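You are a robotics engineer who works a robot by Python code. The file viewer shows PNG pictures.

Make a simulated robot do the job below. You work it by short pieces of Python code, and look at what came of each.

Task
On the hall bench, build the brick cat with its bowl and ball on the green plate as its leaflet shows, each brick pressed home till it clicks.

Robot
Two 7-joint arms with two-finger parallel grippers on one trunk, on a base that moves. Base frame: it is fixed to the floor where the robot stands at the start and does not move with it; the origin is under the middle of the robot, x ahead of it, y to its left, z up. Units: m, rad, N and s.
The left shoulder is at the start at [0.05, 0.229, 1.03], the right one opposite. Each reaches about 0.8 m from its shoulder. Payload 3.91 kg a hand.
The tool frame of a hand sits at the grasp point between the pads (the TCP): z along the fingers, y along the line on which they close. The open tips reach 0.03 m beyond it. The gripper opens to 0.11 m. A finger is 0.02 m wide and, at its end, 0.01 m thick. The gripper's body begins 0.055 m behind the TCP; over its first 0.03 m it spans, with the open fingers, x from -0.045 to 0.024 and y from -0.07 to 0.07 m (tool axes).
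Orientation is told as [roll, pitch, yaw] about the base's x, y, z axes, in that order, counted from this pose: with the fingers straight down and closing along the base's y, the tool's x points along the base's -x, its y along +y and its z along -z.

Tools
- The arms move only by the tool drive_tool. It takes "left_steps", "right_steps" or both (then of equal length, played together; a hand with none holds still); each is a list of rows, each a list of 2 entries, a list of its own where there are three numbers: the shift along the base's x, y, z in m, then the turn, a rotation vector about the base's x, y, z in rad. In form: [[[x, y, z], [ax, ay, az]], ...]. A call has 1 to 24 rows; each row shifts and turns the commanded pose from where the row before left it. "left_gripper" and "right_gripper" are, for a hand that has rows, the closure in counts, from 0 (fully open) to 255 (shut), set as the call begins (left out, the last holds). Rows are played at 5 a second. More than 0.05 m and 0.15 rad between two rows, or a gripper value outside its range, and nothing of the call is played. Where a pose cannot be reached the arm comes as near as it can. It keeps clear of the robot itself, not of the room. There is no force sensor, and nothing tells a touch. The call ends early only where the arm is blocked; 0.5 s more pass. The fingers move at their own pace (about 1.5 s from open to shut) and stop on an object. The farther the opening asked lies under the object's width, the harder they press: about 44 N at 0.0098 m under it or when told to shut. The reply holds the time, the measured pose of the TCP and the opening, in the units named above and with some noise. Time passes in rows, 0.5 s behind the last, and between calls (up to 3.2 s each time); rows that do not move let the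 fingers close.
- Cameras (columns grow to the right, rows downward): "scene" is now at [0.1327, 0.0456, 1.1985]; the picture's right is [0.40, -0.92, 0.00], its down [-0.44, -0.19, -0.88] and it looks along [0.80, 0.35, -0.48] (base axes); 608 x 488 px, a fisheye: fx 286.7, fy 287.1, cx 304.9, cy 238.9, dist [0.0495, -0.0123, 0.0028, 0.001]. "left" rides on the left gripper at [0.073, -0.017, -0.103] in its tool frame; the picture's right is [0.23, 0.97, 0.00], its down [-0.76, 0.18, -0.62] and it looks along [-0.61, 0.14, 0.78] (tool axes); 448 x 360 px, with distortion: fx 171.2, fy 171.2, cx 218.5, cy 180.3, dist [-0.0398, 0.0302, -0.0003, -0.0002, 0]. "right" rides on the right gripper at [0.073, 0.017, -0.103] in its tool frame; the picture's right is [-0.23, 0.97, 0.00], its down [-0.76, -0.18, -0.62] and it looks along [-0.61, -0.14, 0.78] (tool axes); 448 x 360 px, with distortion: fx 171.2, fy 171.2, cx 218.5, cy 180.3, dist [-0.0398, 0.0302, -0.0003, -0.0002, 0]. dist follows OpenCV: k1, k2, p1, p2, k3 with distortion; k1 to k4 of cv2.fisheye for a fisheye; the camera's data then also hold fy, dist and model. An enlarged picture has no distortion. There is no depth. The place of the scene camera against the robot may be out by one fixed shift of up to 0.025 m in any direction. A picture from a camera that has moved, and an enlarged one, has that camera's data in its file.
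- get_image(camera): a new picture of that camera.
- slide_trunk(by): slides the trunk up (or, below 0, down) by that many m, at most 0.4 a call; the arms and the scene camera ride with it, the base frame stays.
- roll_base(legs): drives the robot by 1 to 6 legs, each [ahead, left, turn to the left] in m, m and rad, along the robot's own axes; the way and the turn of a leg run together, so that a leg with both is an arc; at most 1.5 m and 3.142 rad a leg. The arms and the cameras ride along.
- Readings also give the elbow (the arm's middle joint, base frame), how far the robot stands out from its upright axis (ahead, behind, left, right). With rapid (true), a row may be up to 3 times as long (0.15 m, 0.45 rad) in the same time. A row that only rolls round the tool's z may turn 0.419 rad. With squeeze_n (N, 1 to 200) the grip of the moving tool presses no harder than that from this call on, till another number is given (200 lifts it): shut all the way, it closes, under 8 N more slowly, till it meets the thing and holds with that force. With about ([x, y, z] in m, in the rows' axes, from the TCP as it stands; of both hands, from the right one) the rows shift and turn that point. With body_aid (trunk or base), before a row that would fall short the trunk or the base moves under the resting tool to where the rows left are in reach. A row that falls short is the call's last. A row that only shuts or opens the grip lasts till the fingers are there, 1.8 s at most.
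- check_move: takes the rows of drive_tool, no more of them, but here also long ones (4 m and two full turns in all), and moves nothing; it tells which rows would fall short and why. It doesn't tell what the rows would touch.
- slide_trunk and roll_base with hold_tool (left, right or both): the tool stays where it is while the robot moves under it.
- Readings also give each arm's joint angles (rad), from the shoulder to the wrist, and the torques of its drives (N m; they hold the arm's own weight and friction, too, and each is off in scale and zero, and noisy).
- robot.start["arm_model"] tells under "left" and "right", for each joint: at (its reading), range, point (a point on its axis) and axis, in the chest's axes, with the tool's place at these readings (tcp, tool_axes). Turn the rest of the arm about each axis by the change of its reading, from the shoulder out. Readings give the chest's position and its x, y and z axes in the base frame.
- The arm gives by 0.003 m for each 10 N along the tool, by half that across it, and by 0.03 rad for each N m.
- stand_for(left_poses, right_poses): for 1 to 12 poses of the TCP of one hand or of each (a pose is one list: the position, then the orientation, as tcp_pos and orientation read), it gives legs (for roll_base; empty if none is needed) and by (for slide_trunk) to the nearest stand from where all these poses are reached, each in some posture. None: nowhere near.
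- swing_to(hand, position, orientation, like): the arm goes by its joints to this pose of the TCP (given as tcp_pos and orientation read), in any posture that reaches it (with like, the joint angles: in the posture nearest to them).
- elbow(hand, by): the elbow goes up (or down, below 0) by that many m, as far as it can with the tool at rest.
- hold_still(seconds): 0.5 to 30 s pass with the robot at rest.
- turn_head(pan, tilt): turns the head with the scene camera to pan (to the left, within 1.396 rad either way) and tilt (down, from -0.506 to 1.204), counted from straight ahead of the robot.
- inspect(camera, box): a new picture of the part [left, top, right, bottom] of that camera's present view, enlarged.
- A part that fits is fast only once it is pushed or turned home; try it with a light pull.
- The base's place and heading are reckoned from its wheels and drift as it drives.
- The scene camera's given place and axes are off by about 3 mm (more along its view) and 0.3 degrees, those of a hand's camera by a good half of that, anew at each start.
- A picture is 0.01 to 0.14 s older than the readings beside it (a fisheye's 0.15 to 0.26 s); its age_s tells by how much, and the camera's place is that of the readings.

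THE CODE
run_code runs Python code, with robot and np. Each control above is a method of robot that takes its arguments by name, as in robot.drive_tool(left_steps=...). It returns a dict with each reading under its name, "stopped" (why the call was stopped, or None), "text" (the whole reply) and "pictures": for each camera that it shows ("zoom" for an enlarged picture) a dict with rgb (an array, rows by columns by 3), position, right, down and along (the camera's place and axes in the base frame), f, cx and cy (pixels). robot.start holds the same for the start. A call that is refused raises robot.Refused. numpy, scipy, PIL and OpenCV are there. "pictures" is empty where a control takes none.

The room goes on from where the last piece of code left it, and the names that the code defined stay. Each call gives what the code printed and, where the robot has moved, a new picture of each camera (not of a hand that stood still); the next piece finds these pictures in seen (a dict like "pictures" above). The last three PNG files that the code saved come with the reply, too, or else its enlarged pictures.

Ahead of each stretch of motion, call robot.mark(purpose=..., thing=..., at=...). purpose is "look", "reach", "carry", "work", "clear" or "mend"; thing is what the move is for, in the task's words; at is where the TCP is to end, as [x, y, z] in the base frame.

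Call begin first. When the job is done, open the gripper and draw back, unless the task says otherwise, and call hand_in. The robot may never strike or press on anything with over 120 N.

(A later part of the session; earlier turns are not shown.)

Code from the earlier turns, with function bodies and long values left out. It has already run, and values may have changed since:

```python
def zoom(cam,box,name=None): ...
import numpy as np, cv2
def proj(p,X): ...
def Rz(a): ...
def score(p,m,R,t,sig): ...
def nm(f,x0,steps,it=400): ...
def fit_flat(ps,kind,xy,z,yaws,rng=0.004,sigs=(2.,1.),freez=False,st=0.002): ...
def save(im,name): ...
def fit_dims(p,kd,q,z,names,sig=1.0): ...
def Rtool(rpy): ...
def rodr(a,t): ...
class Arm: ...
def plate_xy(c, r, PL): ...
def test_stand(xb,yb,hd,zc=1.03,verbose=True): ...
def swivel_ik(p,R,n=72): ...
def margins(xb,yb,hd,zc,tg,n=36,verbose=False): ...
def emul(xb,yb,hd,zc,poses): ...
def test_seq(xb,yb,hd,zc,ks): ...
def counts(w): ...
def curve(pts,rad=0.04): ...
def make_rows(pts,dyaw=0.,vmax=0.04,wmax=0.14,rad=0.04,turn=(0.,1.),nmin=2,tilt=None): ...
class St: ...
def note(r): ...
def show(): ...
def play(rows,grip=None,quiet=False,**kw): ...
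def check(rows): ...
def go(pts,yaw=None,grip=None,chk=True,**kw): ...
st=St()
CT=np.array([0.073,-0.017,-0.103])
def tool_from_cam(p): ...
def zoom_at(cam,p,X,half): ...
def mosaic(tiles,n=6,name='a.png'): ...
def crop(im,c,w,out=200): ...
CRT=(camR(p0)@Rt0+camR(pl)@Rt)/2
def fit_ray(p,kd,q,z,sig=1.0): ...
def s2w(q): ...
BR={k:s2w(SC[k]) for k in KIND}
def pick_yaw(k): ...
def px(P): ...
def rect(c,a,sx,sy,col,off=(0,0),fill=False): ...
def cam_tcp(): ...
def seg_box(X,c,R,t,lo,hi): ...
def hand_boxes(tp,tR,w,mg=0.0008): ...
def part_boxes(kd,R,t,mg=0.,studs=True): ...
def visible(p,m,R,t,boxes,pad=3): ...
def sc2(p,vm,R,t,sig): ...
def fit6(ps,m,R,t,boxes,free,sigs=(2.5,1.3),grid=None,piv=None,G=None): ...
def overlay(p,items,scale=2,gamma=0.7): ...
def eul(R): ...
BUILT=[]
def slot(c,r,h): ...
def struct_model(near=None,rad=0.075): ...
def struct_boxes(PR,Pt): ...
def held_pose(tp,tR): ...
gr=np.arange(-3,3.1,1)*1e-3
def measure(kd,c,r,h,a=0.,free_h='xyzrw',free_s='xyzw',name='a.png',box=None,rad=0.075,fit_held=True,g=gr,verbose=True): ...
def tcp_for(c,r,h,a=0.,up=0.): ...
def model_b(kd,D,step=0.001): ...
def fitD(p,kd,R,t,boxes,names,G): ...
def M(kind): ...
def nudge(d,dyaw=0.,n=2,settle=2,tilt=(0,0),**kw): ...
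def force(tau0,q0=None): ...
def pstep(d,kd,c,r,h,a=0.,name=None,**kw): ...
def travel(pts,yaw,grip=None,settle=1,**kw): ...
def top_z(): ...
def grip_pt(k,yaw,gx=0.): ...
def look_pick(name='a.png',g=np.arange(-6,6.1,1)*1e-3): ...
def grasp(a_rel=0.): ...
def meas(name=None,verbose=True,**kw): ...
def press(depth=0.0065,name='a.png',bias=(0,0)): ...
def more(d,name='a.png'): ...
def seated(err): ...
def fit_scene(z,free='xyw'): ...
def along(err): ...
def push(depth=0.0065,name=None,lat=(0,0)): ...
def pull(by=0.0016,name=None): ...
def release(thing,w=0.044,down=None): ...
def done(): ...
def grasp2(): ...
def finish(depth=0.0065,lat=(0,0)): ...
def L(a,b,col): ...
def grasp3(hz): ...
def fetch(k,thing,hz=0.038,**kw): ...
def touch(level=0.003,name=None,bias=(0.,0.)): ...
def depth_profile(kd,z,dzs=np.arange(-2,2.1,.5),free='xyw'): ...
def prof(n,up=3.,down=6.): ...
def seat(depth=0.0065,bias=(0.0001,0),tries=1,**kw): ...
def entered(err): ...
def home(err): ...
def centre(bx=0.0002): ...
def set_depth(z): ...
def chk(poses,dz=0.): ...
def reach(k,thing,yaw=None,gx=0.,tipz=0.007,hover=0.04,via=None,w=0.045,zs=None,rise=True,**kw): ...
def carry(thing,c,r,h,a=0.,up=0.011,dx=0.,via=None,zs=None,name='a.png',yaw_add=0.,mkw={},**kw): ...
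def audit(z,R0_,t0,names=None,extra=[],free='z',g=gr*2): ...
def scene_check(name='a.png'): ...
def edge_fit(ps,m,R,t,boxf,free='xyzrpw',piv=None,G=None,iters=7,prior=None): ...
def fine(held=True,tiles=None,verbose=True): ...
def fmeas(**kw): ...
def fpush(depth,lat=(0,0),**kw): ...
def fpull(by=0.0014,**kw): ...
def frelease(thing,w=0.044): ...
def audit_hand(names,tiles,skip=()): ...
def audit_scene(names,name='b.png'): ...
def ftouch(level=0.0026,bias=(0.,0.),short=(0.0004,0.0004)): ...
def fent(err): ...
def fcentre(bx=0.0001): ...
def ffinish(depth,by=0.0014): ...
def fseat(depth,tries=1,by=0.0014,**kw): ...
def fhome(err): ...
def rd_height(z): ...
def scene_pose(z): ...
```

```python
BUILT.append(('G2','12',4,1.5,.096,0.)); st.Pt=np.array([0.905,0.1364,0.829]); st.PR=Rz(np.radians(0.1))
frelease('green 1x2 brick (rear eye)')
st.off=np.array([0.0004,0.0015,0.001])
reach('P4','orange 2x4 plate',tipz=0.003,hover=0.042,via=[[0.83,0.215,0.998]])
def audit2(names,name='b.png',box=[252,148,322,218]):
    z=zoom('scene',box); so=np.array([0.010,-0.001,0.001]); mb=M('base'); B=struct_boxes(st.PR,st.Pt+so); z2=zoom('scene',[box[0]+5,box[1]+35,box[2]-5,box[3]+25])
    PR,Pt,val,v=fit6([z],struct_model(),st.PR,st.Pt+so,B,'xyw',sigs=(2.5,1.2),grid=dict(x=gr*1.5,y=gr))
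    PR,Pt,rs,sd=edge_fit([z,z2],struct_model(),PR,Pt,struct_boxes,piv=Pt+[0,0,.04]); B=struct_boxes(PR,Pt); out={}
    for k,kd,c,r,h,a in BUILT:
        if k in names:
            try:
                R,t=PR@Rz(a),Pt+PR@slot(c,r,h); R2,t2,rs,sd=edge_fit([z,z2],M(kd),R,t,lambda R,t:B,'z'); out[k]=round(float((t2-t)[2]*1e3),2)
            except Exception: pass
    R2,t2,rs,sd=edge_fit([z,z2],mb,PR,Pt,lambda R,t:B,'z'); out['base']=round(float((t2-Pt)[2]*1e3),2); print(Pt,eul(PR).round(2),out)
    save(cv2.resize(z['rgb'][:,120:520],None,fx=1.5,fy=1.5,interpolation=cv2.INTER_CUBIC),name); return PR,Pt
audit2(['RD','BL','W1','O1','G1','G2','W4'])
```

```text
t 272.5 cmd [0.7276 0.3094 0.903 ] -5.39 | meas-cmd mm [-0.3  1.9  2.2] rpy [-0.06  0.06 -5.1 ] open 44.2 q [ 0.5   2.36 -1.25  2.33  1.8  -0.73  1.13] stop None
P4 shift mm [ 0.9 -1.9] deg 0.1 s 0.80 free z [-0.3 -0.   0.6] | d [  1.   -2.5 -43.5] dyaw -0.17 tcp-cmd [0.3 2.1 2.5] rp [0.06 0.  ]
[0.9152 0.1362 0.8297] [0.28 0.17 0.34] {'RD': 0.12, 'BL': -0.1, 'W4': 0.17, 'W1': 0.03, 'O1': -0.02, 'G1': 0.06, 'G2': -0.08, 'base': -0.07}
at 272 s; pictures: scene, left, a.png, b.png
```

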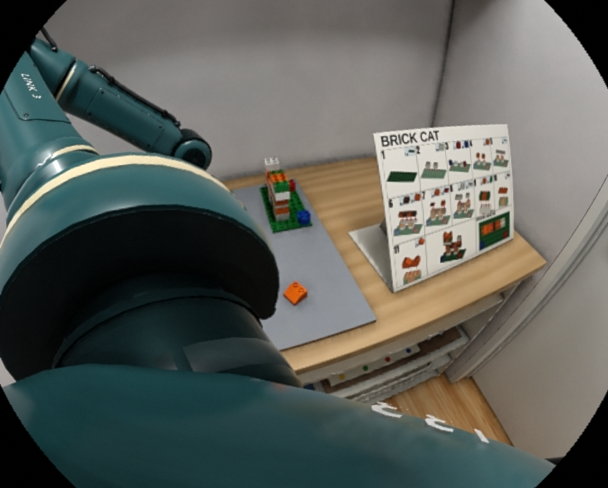

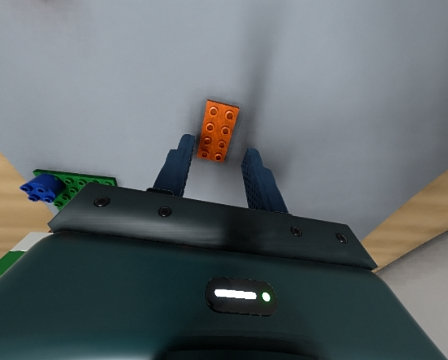

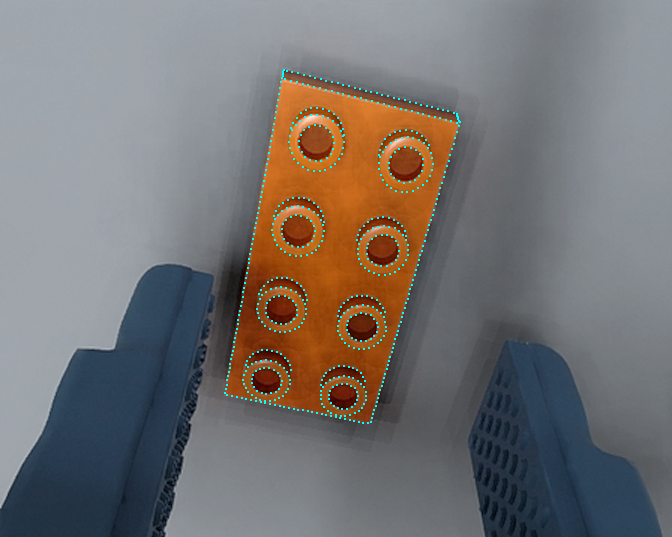

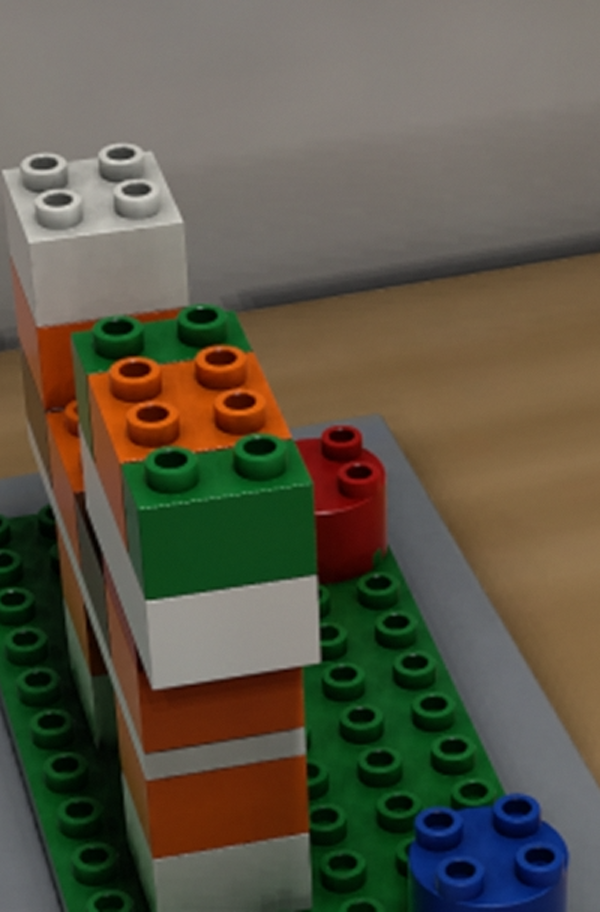

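```python
grasp3(0.0314)
carry('orange 2x4 plate onto the face bricks',2.5,1.5,.1152,mkw=dict(box=[120,60,320,220],rad=0.15,free_s='xyzw'))
st.job['tiles']=[[170,100,280,188],[155,60,265,148],[160,135,260,215],[195,70,305,158]]
fine(held=2)
```

```text
t 274.4 cmd [0.7286 0.3068 0.8598] -5.55 | meas-cmd mm [-0.2  1.1  1.7] rpy [ 0.    0.   -5.56] open 30.6 q [ 0.42  2.23 -1.29  2.3   1.63 -0.63  1.26] stop None
 held [ 0.48  0.26 32.88] [-0.03 -0.06  0.11] s 0.72 mat z 0.8282
t 277.3 cmd [0.8571 0.1506 0.9871] -0.01 | meas-cmd mm [-0.6  1.5  1.5] rpy [ 0.4  -0.17 -0.06] open 30.6 q [-0.    2.04 -0.31  1.65  2.04 -1.26  1.15] stop None
tcp [0.8573 0.1523 0.9887] -cmd [0.22 1.72 1.62] rpy [ 0.4  -0.14 -0.04]
 held mm [ 0.34  0.25 32.92] rot [ 0.   -0.    0.08] s 0.69 | struct shift [-1.13 -0.1  -2.05] [0.04] s 0.65
 ERR (plate axes) mm [ 1.16  0.53 13.63] deg [ 0.4  -0.14 -0.1 ]
  FINE err [ 1.3   1.24 11.96] [-0.25 -0.26  0.17] held [ 0.36  0.32 32.7 ] struct [0.9034 0.1369 0.8285] [ 0.65  0.12 -0.17] rms 0.39 sd [0.05 0.03 0.14]
at 277 s; pictures: scene, left, a.png
```

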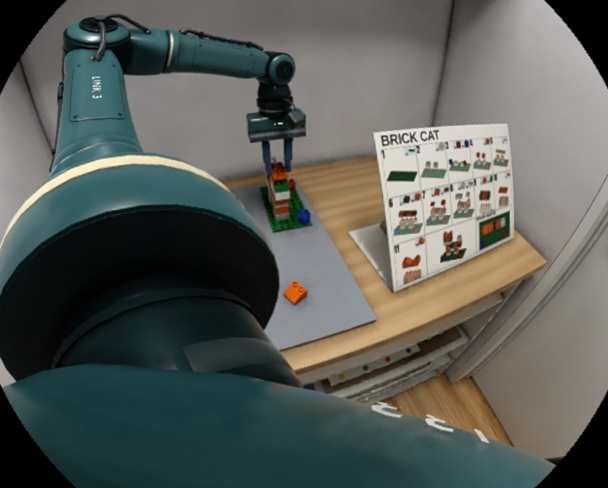

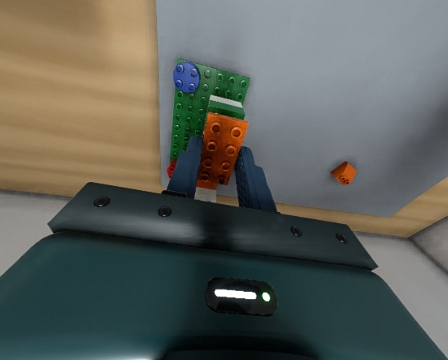

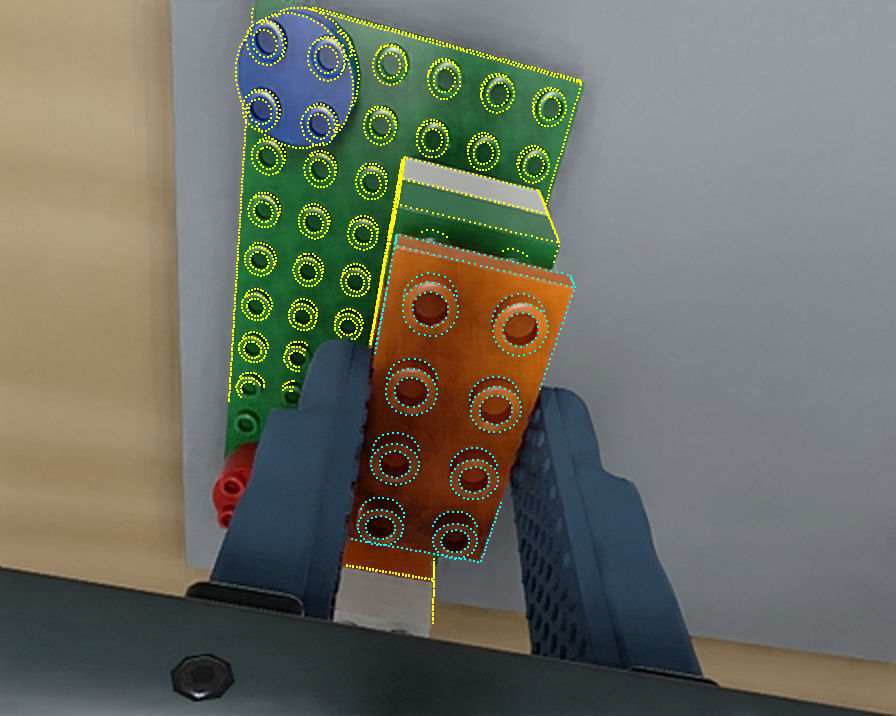

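```python
err,ea=ftouch(bias=(0.0001,0.0001))
if not fent(err): err,ea=fcentre()
if fent(err): err,ea=fpush(0.0145,name='a.png')
```

```text
FINE err [0.15 0.6  3.07] [-0.37 -0.29  0.07] held [ 0.36  0.33 32.7 ] struct [0.9038 0.1373 0.8271] [ 0.65  0.19 -0.08] rms 0.47 sd [0.05 0.06 0.12]
     over seat 2.6 tcp-cmd [0.5 1.4 1.4] F [ 1.5 -1.6 -1.4]
  FINE err [0.16 0.6  3.03] [-0.37 -0.31  0.07] held [ 0.35  0.32 32.71] struct [0.9038 0.1373 0.8272] [ 0.64  0.19 -0.07] rms 0.47 sd [0.05 0.06 0.12]
     over seat 2.6 tcp-cmd [0.5 2.1 1.5] F [ 1.3 -1.5 -2.6]
at 279 s; pictures: scene, left, 1096_zoom.png, 1097_zoom.png, 1098_zoom.png
```

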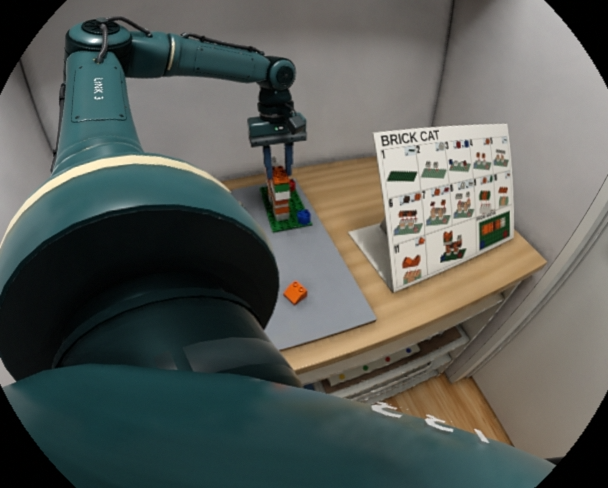

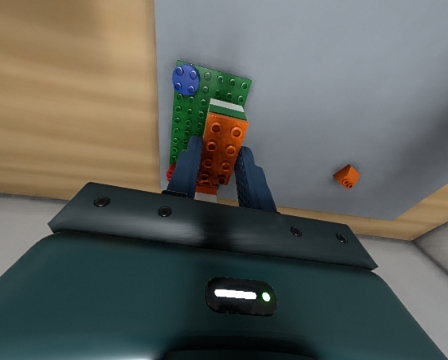

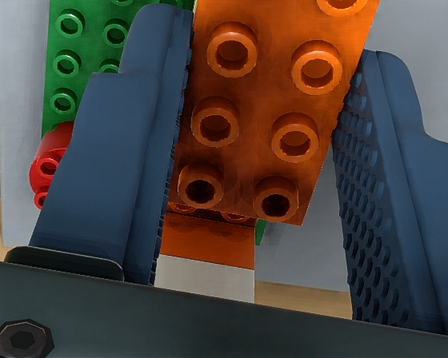

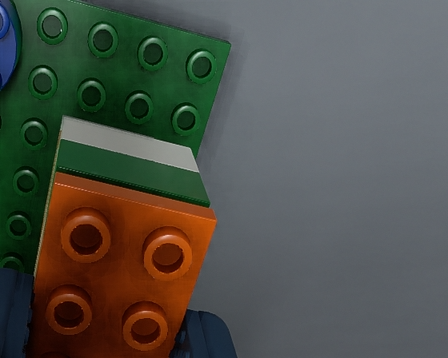

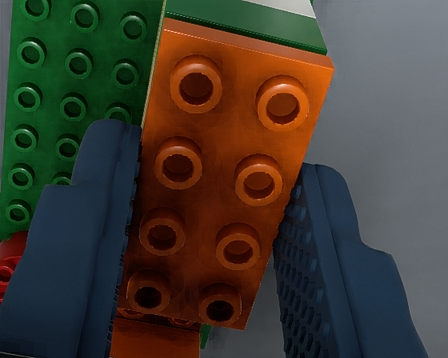

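```python
err,ea=fpush(0.0145,lat=(0,0.0006),name='a.png')
```

```text
FINE err [ 0.32  0.37 -0.65] [-0.53 -0.74  0.02] held [ 0.27  0.34 32.7 ] struct [0.9034 0.1369 0.8287] [ 0.67  0.07 -0.18] rms 0.44 sd [0.05 0.06 0.12]
     over seat -14.5 tcp-cmd [-0.6  1.7 15.5] F [  2.   -5.2 -24.5]
at 281 s; pictures: scene, left, a.png
```

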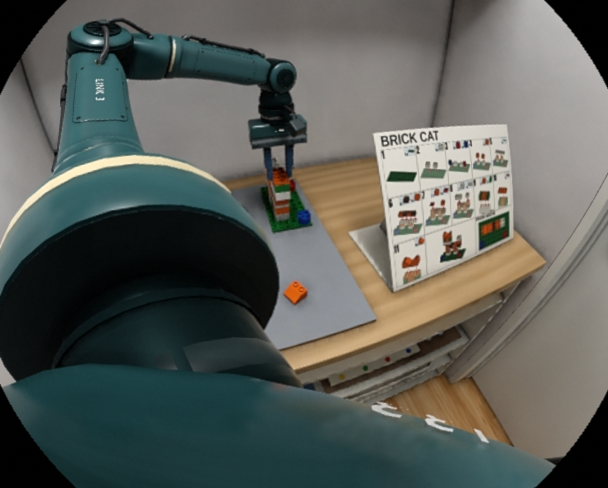

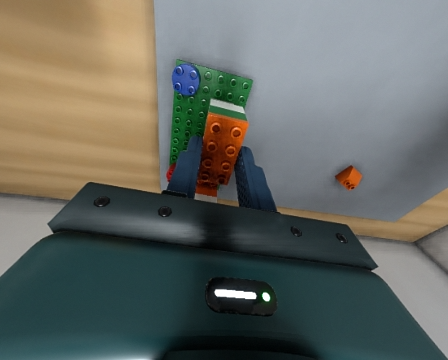

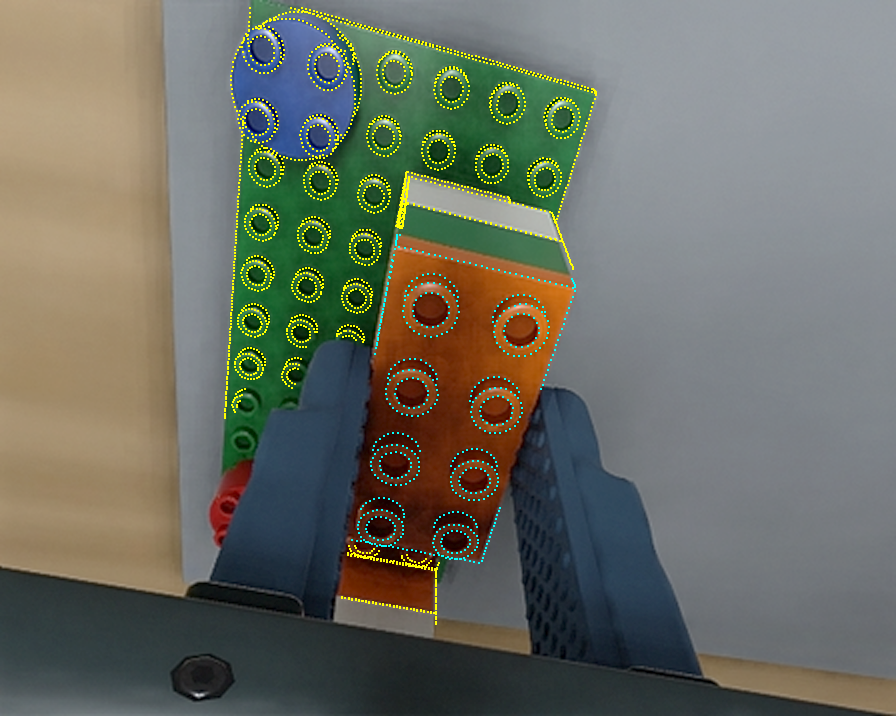

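```python
err,ea=fpull(0.0014); assert fhome(err)
BUILT.append(('P4','p24',2.5,1.5,.1152,0.)); st.Pt=np.array([0.9038,0.1368,0.829]); st.PR=Rz(np.radians(-0.1))
frelease('orange 2x4 plate')
r=robot.slide_trunk(by=0.07); st.cp[2]+=0.07; note(r); show()
st.off=np.array([0.0004,0.0018,0.0015])
reach('S1','orange slope (rear ear)',rise=False,tipz=0.005,via=[[0.875,0.24,1.03]])
```

```text
FINE err [ 0.33  0.31 -0.65] [-0.51 -0.48 -0.08] held [ 0.26  0.35 32.71] struct [0.9036 0.1368 0.8297] [ 0.53  1.16 -0.1 ] rms 0.50 sd [0.05 0.05 0.13]
     over seat 1.4 tcp-cmd [0.3 1.6 1.1] F [ 0.6 -0.4  2. ]
t 284.5 cmd [0.8562 0.1498 1.0451] -0.18 | meas-cmd mm [1.7 1.3 1.2] rpy [ 0.06  0.29 -0.23] open 45.0 q [-0.02  2.03 -0.32  1.65  2.03 -1.23  1.15] stop None
t 287.2 cmd [0.913  0.4056 0.9025] -24.97 | meas-cmd mm [-0.1  2.6  3.3] rpy [ -0.06   0.11 -24.64] open 45.0 q [ 0.64  2.01 -1.56  1.47  2.17 -0.82  0.01] stop None
S1 shift mm [0.6 1.1] deg 1.4 s 0.79 free z [ 0.4 -0.  -1. ] | d [ -1.3  -0.3 -41.2] dyaw 1.05 tcp-cmd [2.3 3.2 2.7] rp [-0.14  0.17]
at 287 s; pictures: scene, right, left, a.png
```

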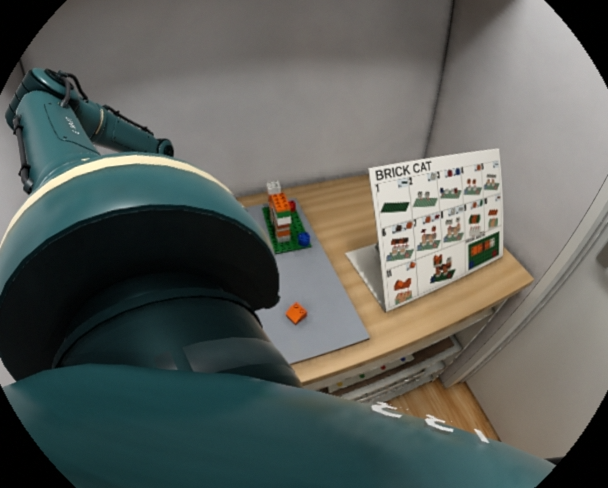

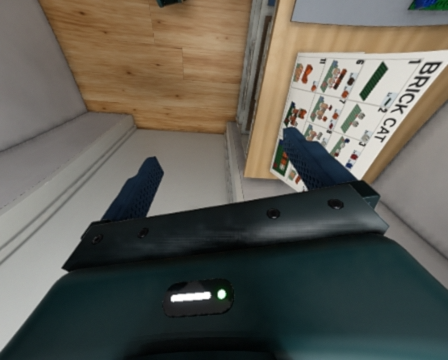

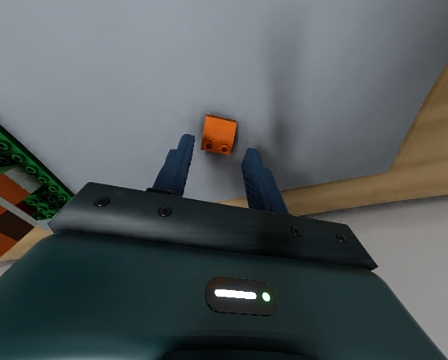

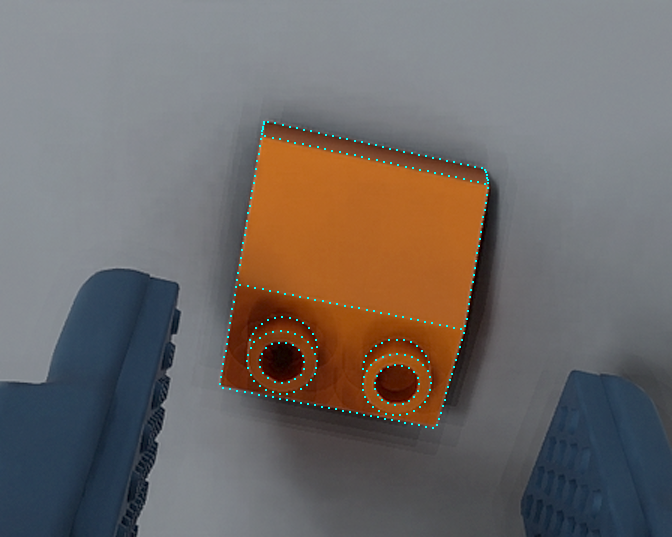

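```python
side=zoom('left',[0,130,110,270]); save(cv2.resize(np.rot90(side['rgb'],0).copy(),None,fx=2,fy=2,interpolation=cv2.INTER_CUBIC),'b.png')
grasp3(0.0328)
carry('orange slope onto the rear of the head (ear)',3.5,1.5,.1216,a=np.pi,mkw=dict(box=[120,50,320,210],rad=0.15,free_s='xyzw'))
st.job['tiles']=[[170,100,280,188],[155,50,265,138],[160,135,260,215],[195,60,305,148]]
fine(held=2)
```

```text
t 289.2 cmd [0.9117 0.4053 0.8612] -23.92 | meas-cmd mm [0.6 1.7 1.4] rpy [ -0.06   0.29 -23.78] open 30.4 q [ 0.64  1.92 -1.64  1.42  2.19 -0.74  0.02] stop None
 held [ 0.44  0.44 34.56] [  -0.07    0.08 -179.93] s 0.68 mat z 0.8289
t 292.3 cmd [0.8719 0.1506 0.9947] -0.17 | meas-cmd mm [0.8 1.5 2.5] rpy [ 0.11  0.29 -0.17] open 30.4 q [-0.04  1.8  -0.25  1.58  1.81 -1.29  1.17] stop None
tcp [0.8734 0.1532 0.9977] -cmd [1.58 2.58 2.99] rpy [ 0.08  0.28 -0.19]
 held mm [ 0.5   0.36 34.4 ] rot [   0.      0.   -179.82] s 0.70 | struct shift [-0.09  0.46  0.33] [-0.17] s 0.60
 ERR (plate axes) mm [ 1.04  0.29 12.34] deg [-0.08 -0.28  0.26]
  FINE err [ 0.45  0.75 11.98] [0.32 0.12 0.14] held [ 0.72  0.36 34.16] struct [0.9031 0.1377 0.8296] [ 0.4   0.4  -0.12] rms 0.38 sd [0.04 0.03 0.12]
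at 292 s; pictures: scene, left, b.png, a.png
```

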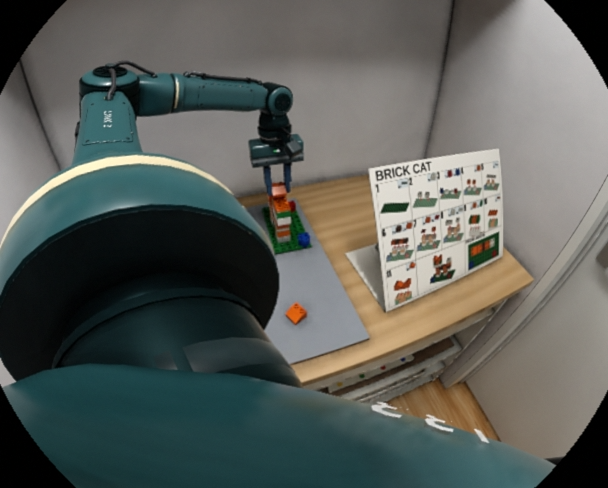

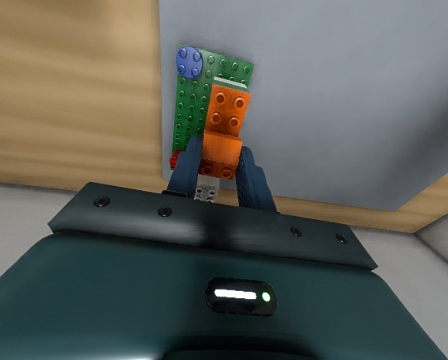

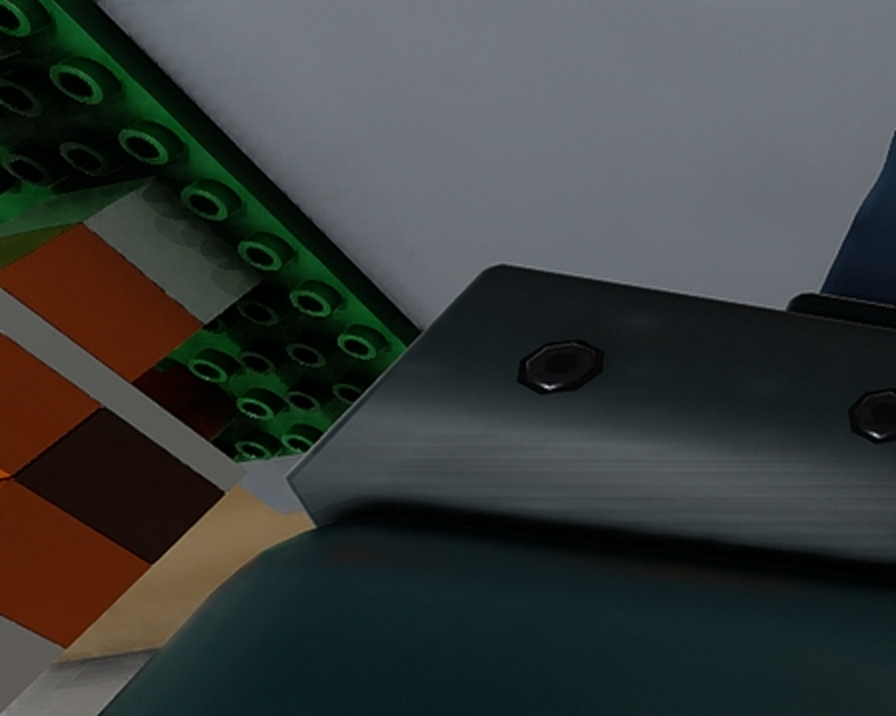

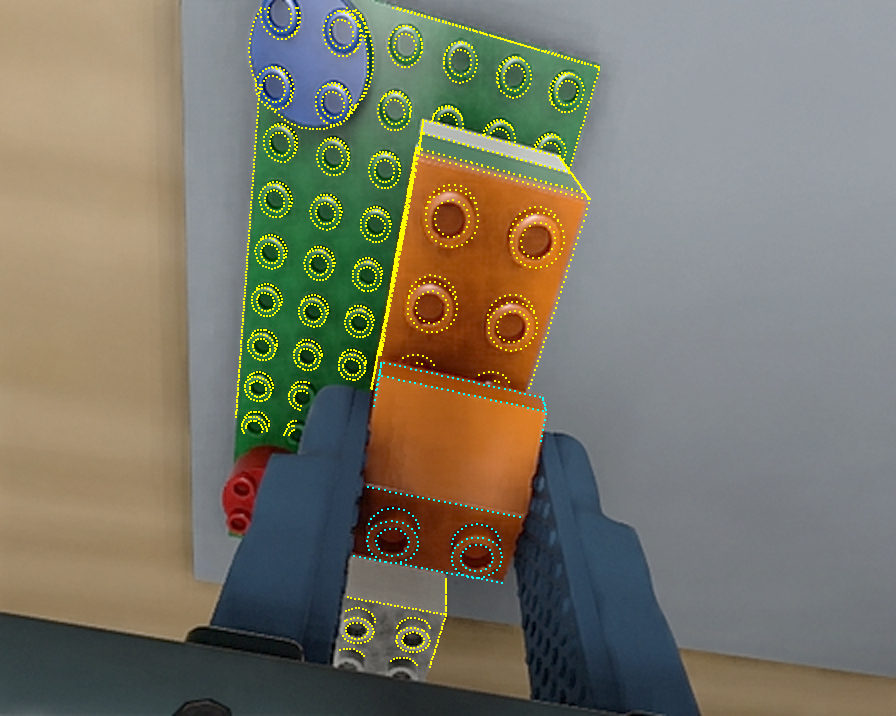

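```python
def fent(err): return (abs(err[1]-0.0002)<0.00045 and abs(err[0]-0.0001)<0.0005 and err[2]<0.004) or (err[2]<0.0033 and abs(err[1])<0.0008 and abs(err[0])<0.0008)
def fhome(err): return abs(along(err))<0.0009 and abs(err[2])<0.0015 and abs(err[1]-.25*err[0])<0.0007
fseat(0.008,bias=(0.0001,0.0002))
```

```text
FINE err [0.33 0.14 2.96] [0.42 0.17 0.49] held [ 0.76  0.23 34.16] struct [0.9036 0.137  0.8284] [ 0.51  0.43 -0.08] rms 0.41 sd [0.03 0.03 0.1 ]
     over seat 2.6 tcp-cmd [1.  1.5 2.7] F [ 1.4 -0.5 -2.4]
  FINE err [ 0.36  0.09 -0.35] [0.52 0.36 0.59] held [ 0.72  0.28 34.16] struct [0.903  0.1371 0.8288] [ 0.6   0.18 -0.16] rms 0.39 sd [0.03 0.03 0.1 ]
     over seat -8.0 tcp-cmd [0.8 0.9 9.4] F [ -1.3  -3.3 -13. ]
  FINE err [ 0.34  0.2  -0.4 ] [ 0.45 -0.05  0.78] held [ 0.71  0.24 34.16] struct [0.9046 0.1376 0.8291] [ 0.61  0.46 -0.19] rms 0.43 sd [0.03 0.03 0.11]
     over seat 1.4 tcp-cmd [0.7 2.  0.9] F [-0.1  1.   3.1]
HOLDS
at 296 s; pictures: scene, left, a.png
```

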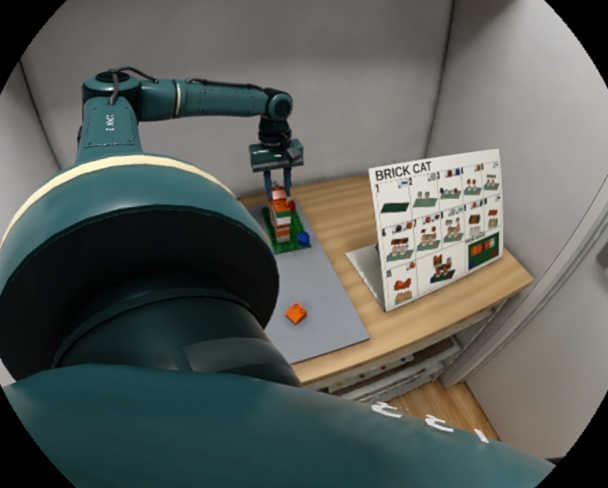

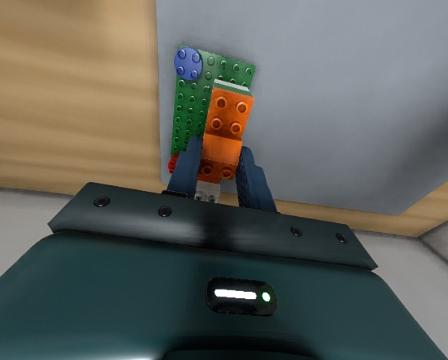

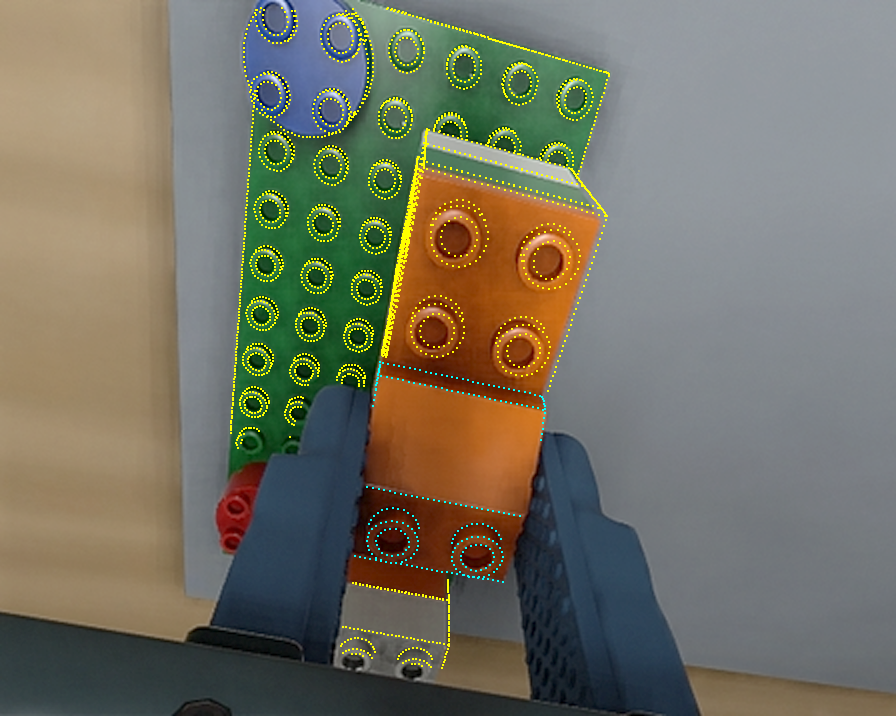

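```python
BUILT.append(('S1','slope',3.5,1.5,.1216,np.pi)); st.Pt=np.array([0.9035,0.1373,0.829]); st.PR=Rz(np.radians(-0.12))
x2,y2=BR['S2'][:2]
t=chk([(.872,.152,1.028,0),(.80,.16,1.02,-10),(x2,y2,.928,-64.7),(x2,y2,.86,-64.7),(x2,y2,.912,-64.7),(.735,.166,1.024,-130),(.838,.153,1.024,-180.1),(.838,.153,.972,-180.1),(.838,.153,1.06,-180.1)]); print(t); assert 'every' in t
frelease('orange slope (rear ear)')
reach('S2','orange slope (front ear)',tipz=0.005,via=[[0.775,0.163,1.02]])
audit2(['RD','BL','W1','G1','W4','P4','S1'],box=[246,172,316,242])
```

```text
every row is in reach
t 300.0 cmd [0.6245 0.1768 0.9025] -64.71 | meas-cmd mm [-0.   0.2  3.2] rpy [  0.11   0.06 -64.57] open 44.8 q [ 0.01  1.68 -0.54  2.42  1.23 -1.16  0.99] stop None
S2 shift mm [-0.5 -0.3] deg 1.3 s 0.73 free z [ 0.2 -0.2 -0.8] | d [ -0.3   0.5 -41.2] dyaw 1.01 tcp-cmd [0.2 1.  2.7] rp [0.09 0.05]
[0.9181 0.1371 0.8272] [-1.14 -0.11  0.3 ] {'RD': -1.35, 'BL': 0.1, 'W4': -1.11, 'W1': -1.0, 'G1': -1.41, 'P4': 0.2, 'S1': -0.03, 'base': 0.02}
at 300 s; pictures: scene, left, a.png, b.png
```

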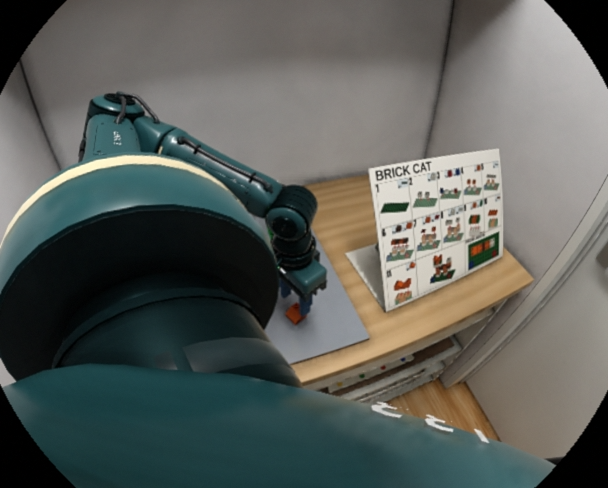

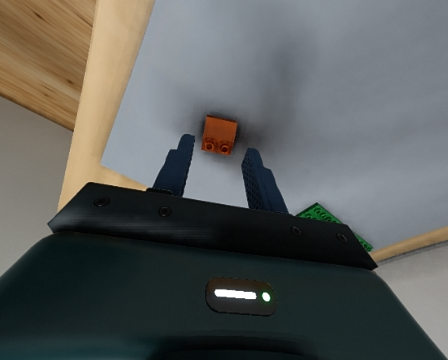

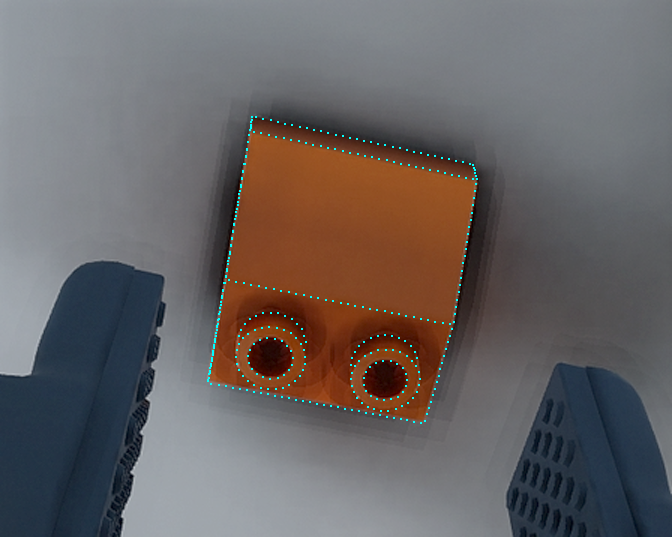

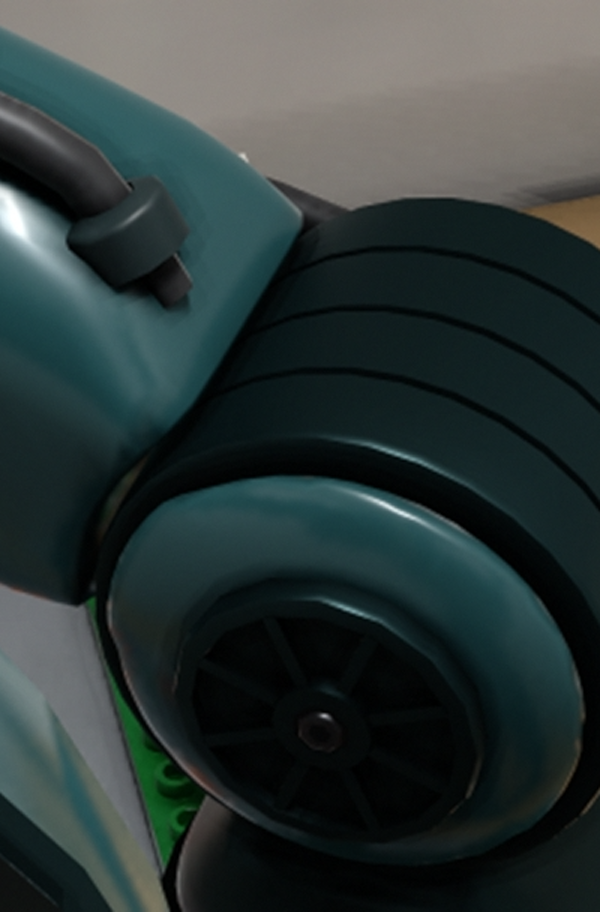

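```python
grasp3(0.0332)
T,yw=tcp_for(1.5,1.5,.1216,0.,0.011); ya=-2*np.pi if yw>0 else 0.; print(np.degrees(yw+ya))
carry('orange slope onto the front of the head (ear)',1.5,1.5,.1216,a=0.,dx=-0.002,yaw_add=ya,turn=(.12,.85),mkw=dict(box=[120,30,320,190],rad=0.16,free_s='xyzw'))
st.job['tiles']=[[170,100,280,188],[165,40,275,128],[215,60,325,148],[215,120,315,200]]
fine(held=2)
```

```text
t 301.9 cmd [0.6242 0.1773 0.8616] -63.70 | meas-cmd mm [0.6 1.7 2.2] rpy [  0.23   0.29 -63.71] open 30.4 q [-0.04  1.54 -0.58  2.35  1.09 -1.17  1.  ] stop None
 held [-0.42  0.34 35.26] [  0.22   0.23 179.55] s 0.73 mat z 0.8287
-179.6729395030672
t 307.7 cmd [0.8376 0.152  0.9954] -179.67 | meas-cmd mm [-0.4  2.   1.7] rpy [   0.4     0.34 -179.16] open 30.4 q [ 0.25  1.78 -0.48  1.75  1.74 -1.3  -1.82] stop None
tcp [0.8374 0.1545 0.9975] -cmd [-0.12  2.49  2.12] rpy [   0.44    0.28 -179.25]
 held mm [-0.48  0.43 35.44] rot [  0.   -0.  179.6] s 0.64 | struct shift [ 2.03 -1.   -0.1 ] [-0.17] s 0.62
 ERR (plate axes) mm [-4.44  1.31 11.54] deg [-0.43 -0.28  0.63]
  FINE err [-4.06  1.62 11.47] [-0.59 -0.32  0.59] held [-0.26  0.4  35.3 ] struct [0.9052 0.1362 0.829 ] [ 0.16  0.05 -0.26] rms 0.56 sd [0.03 0.03 0.12]
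at 308 s; pictures: scene, left, a.png
```

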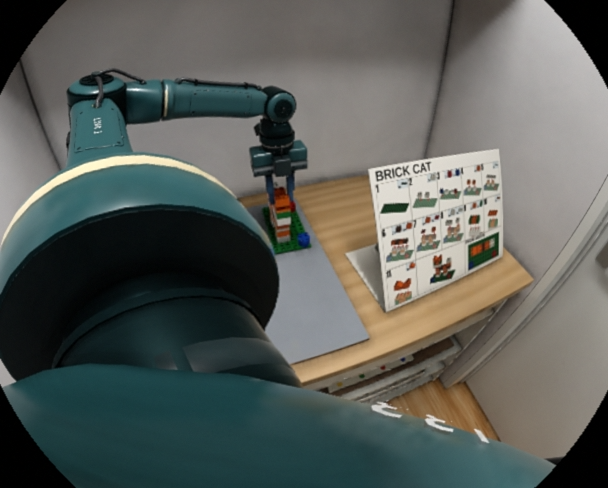

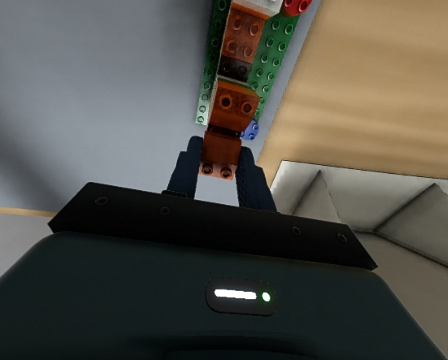

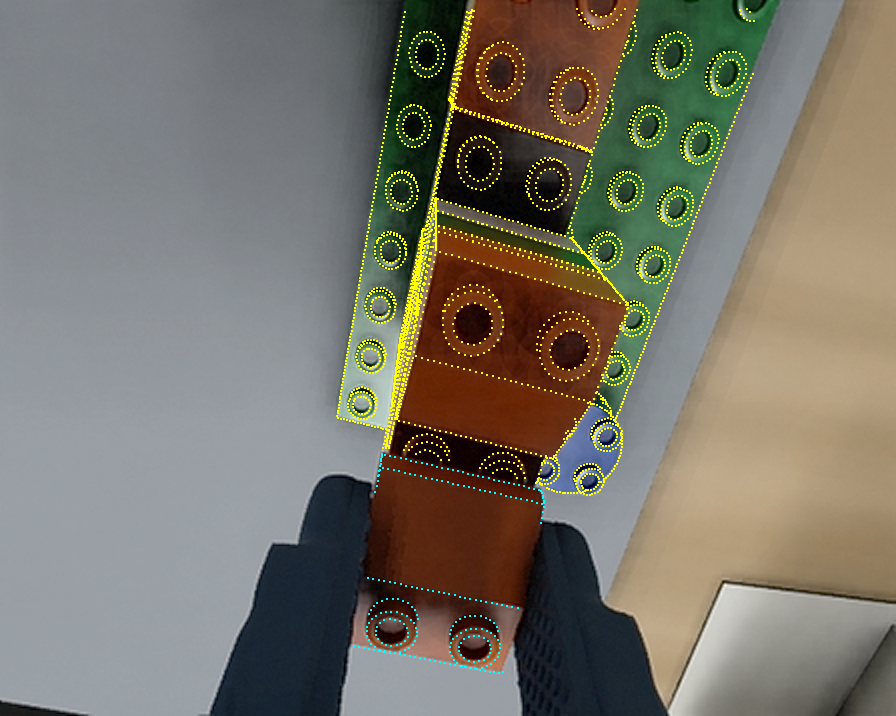

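```python
def along(err): return err[2]-err[0]*1.6
def fent(err): return (abs(err[1]+0.0001)<0.00045 and abs(err[0]+0.0002)<0.0005 and err[2]<0.0039) or (err[2]<0.0033 and abs(err[1])<0.0008 and abs(err[0])<0.0008)
err,ea=ftouch(bias=(-0.0002,-0.0001),short=(0.0003,0.0004))
if fent(err): ffinish(0.008)
```

```text
FINE err [-0.34 -0.12  2.79] [-0.52  0.24 -0.32] held [-0.35  0.4  35.3 ] struct [0.9048 0.1363 0.8297] [ 0.09 -0.   -0.19] rms 0.57 sd [0.03 0.04 0.12]
     over seat 2.6 tcp-cmd [0.3 1.6 2.5] F [-1.2  1.1 -1.2]
  FINE err [-0.28 -0.18 -0.75] [-0.37 -0.08 -0.18] held [-0.26  0.39 35.3 ] struct [0.9042 0.1364 0.8289] [ 0.09 -0.16 -0.23] rms 0.58 sd [0.03 0.04 0.12]
     over seat -8.0 tcp-cmd [-0.9  2.3  9.3] F [  1.4  -0.4 -13.8]
  FINE err [-0.24 -0.24 -0.43] [-0.19  0.15 -0.05] held [-0.29  0.41 35.31] struct [0.9046 0.1362 0.8295] [ 0.21  0.47 -0.46] rms 0.59 sd [0.03 0.04 0.12]
     over seat 1.4 tcp-cmd [-0.2  0.9  1.1] F [ 0.4 -0.3  1. ]
HOLDS
at 311 s; pictures: scene, left, a.png
```

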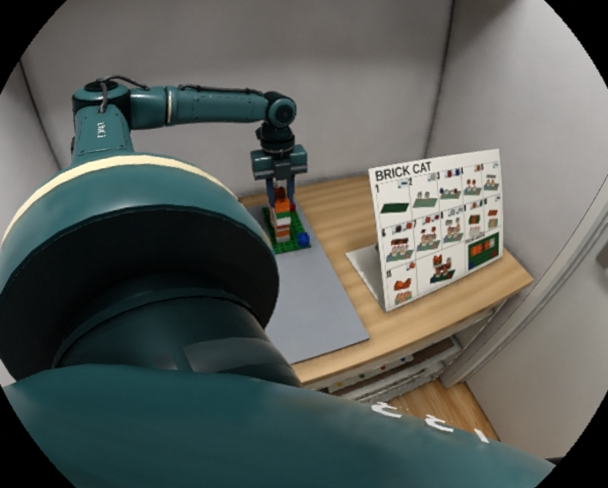

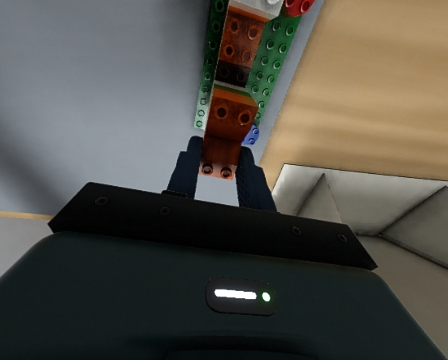

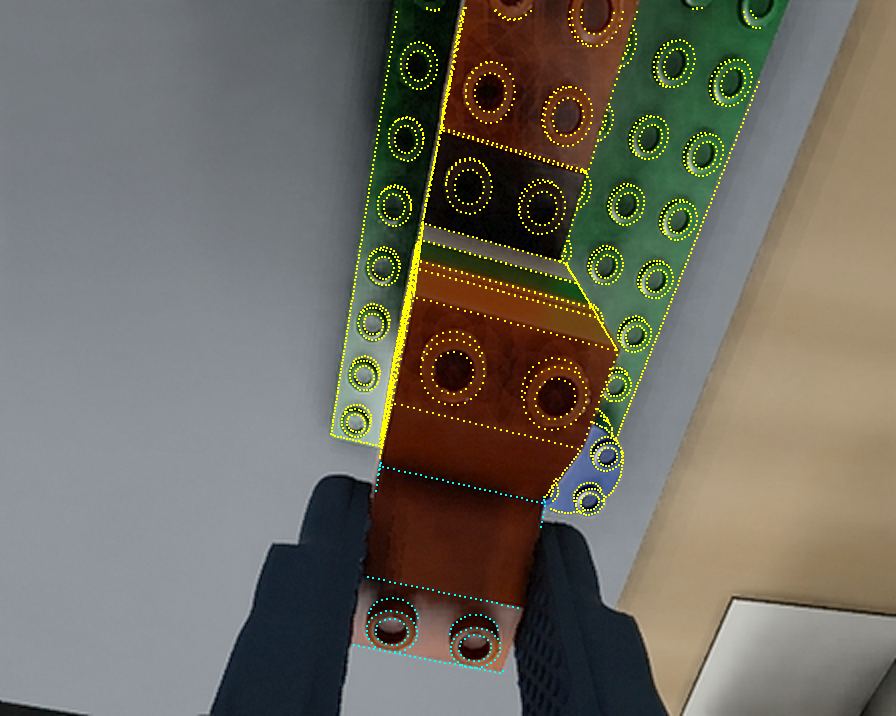

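```python
BUILT.append(('S2','slope',1.5,1.5,.1216,0.)); st.Pt=np.array([0.9038,0.137,0.829]); st.PR=Rz(np.radians(-0.3))
pts=np.array([st.Pt+slot(c,0.5,h) for c in (0.5,2,4,6,8,9.5) for h in (0.0064,0.045,0.07,0.1)]+[st.Pt+slot(c,0.5,0.142) for c in (0.5,4.5)])
pl=robot.get_image(camera='left')['pictures']['left']; res=[]
for yaw in (-180,-160,-140,-120,-100):
  for x in np.arange(0.76,0.95,0.03):
    for y in np.arange(0.28,0.46,0.03):
      for z in (1.0,1.03,1.06,1.09):
        tp=np.array([x,y,z]); tR=Rtool([0,0,np.radians(yaw)]); Rc_=CRT@tR.T; c=tp+tR@CT
        p=dict(pl); p.update(position=c,right=Rc_[0],down=Rc_[1],along=Rc_[2]); uv=proj(p,pts)
        ok=(uv[:,0]>5)&(uv[:,0]<443)&(uv[:,1]>5)&(uv[:,1]<355)&(((pts-c)@Rc_[2])/np.linalg.norm(pts-c,axis=1)>0.5)
        for b in hand_boxes(tp,tR,0.11): ok&=~seg_box(pts,c,*b)
        res.append((ok.mean(),np.degrees(np.arctan2(c[1]-0.168,c[2]-0.9)).round(0),yaw,round(x,2),round(y,2),z))
res.sort(reverse=True); print(res[:8])
```

```text
[(np.float64(1.0), np.float64(49.0), -160, np.float64(0.82), np.float64(0.43), 1.06), (np.float64(1.0), np.float64(47.0), -180, np.float64(0.91), np.float64(0.43), 1.06), (np.float64(1.0), np.float64(46.0), -160, np.float64(0.82), np.float64(0.43), 1.09), (np.float64(1.0), np.float64(46.0), -160, np.float64(0.82), np.float64(0.4), 1.06), (np.float64(1.0), np.float64(46.0), -160, np.float64(0.82), np.float64(0.37), 1.03), (np.float64(1.0), np.float64(46.0), -160, np.float64(0.79), np.float64(0.43), 1.09), (np.float64(1.0), np.float64(44.0), -180, np.float64(0.91), np.float64(0.43), 1.09), (np.float64(1.0), np.float64(44.0), -180, np.float64(0.88), np.float64(0.43), 1.09)]
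at 311 s; pictures: none, as the robot has not moved
```

```python
frelease('orange slope (front ear)')
robot.mark(purpose='clear',thing='draw back from the finished brick cat',at=[0.82,0.38,1.04])
travel(np.array([[st.cp[0],st.cp[1],1.04],[0.82,0.38,1.04]]),np.radians(-160),grip=0,rad=0.03,turn=(.25,1.),settle=2)
p,tp,tR,e=cam_tcp(); uv=proj(p,pts); lo,hi=uv.min(0)-14,uv.max(0)+14; print(lo,hi)
sd=zoom('left',[max(0,lo[0]),max(0,lo[1]),min(447,hi[0]),min(359,hi[1])])
# upright side view of the cat's left face
Wd,Hd=1100,800; cc=np.linspace(12.5,-1.5,Wd); hh=np.linspace(0.155,-0.008,Hd); C_,H_=np.meshgrid(cc,hh)
PR,Pt,val,v=fit6([sd],struct_model(),st.PR,st.Pt,hand_boxes(tp,tR,.11)+struct_boxes(st.PR,st.Pt),'xyzw',grid=dict(x=gr,y=gr)); print(Pt,eul(PR),val)
Xs=np.c_[(C_.ravel()-5.5)*.016,np.full(C_.size,0.0318),H_.ravel()]@PR.T+Pt; U=proj(sd,Xs).reshape(Hd,Wd,2).astype(np.float32)
im=cv2.remap(sd['rgb'],U[...,0],U[...,1],cv2.INTER_CUBIC); save((255*(im/255.)**0.75).astype(np.uint8),'a.png')
audit2(['RD','BL','W1','G1','W4','P4','S1','S2','O6','P8'],box=[246,172,316,242])
```

```text
t 314.8 cmd [0.82 0.38 1.04] -160.00 | meas-cmd mm [-0.3  0.6  1.6] rpy [   0.      0.29 -159.91] open 110.1 q [ 0.72  2.44 -1.31  1.97  2.07 -1.04 -2.09] stop None
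[288.6221  83.8726] [442.6018 220.3683]
[0.9053 0.1372 0.8306] [ 0.      0.     -0.4732] 0.6928541534540928
[0.9144 0.1374 0.8297] [0.3  0.22 0.1 ] {'RD': 0.14, 'BL': -0.16, 'O6': 0.19, 'P8': -0.06, 'W4': 0.16, 'W1': 0.09, 'G1': 0.21, 'P4': -0.19, 'S1': 0.13, 'S2': -0.01, 'base': -0.08}
at 315 s; pictures: scene, left, a.png, b.png
```

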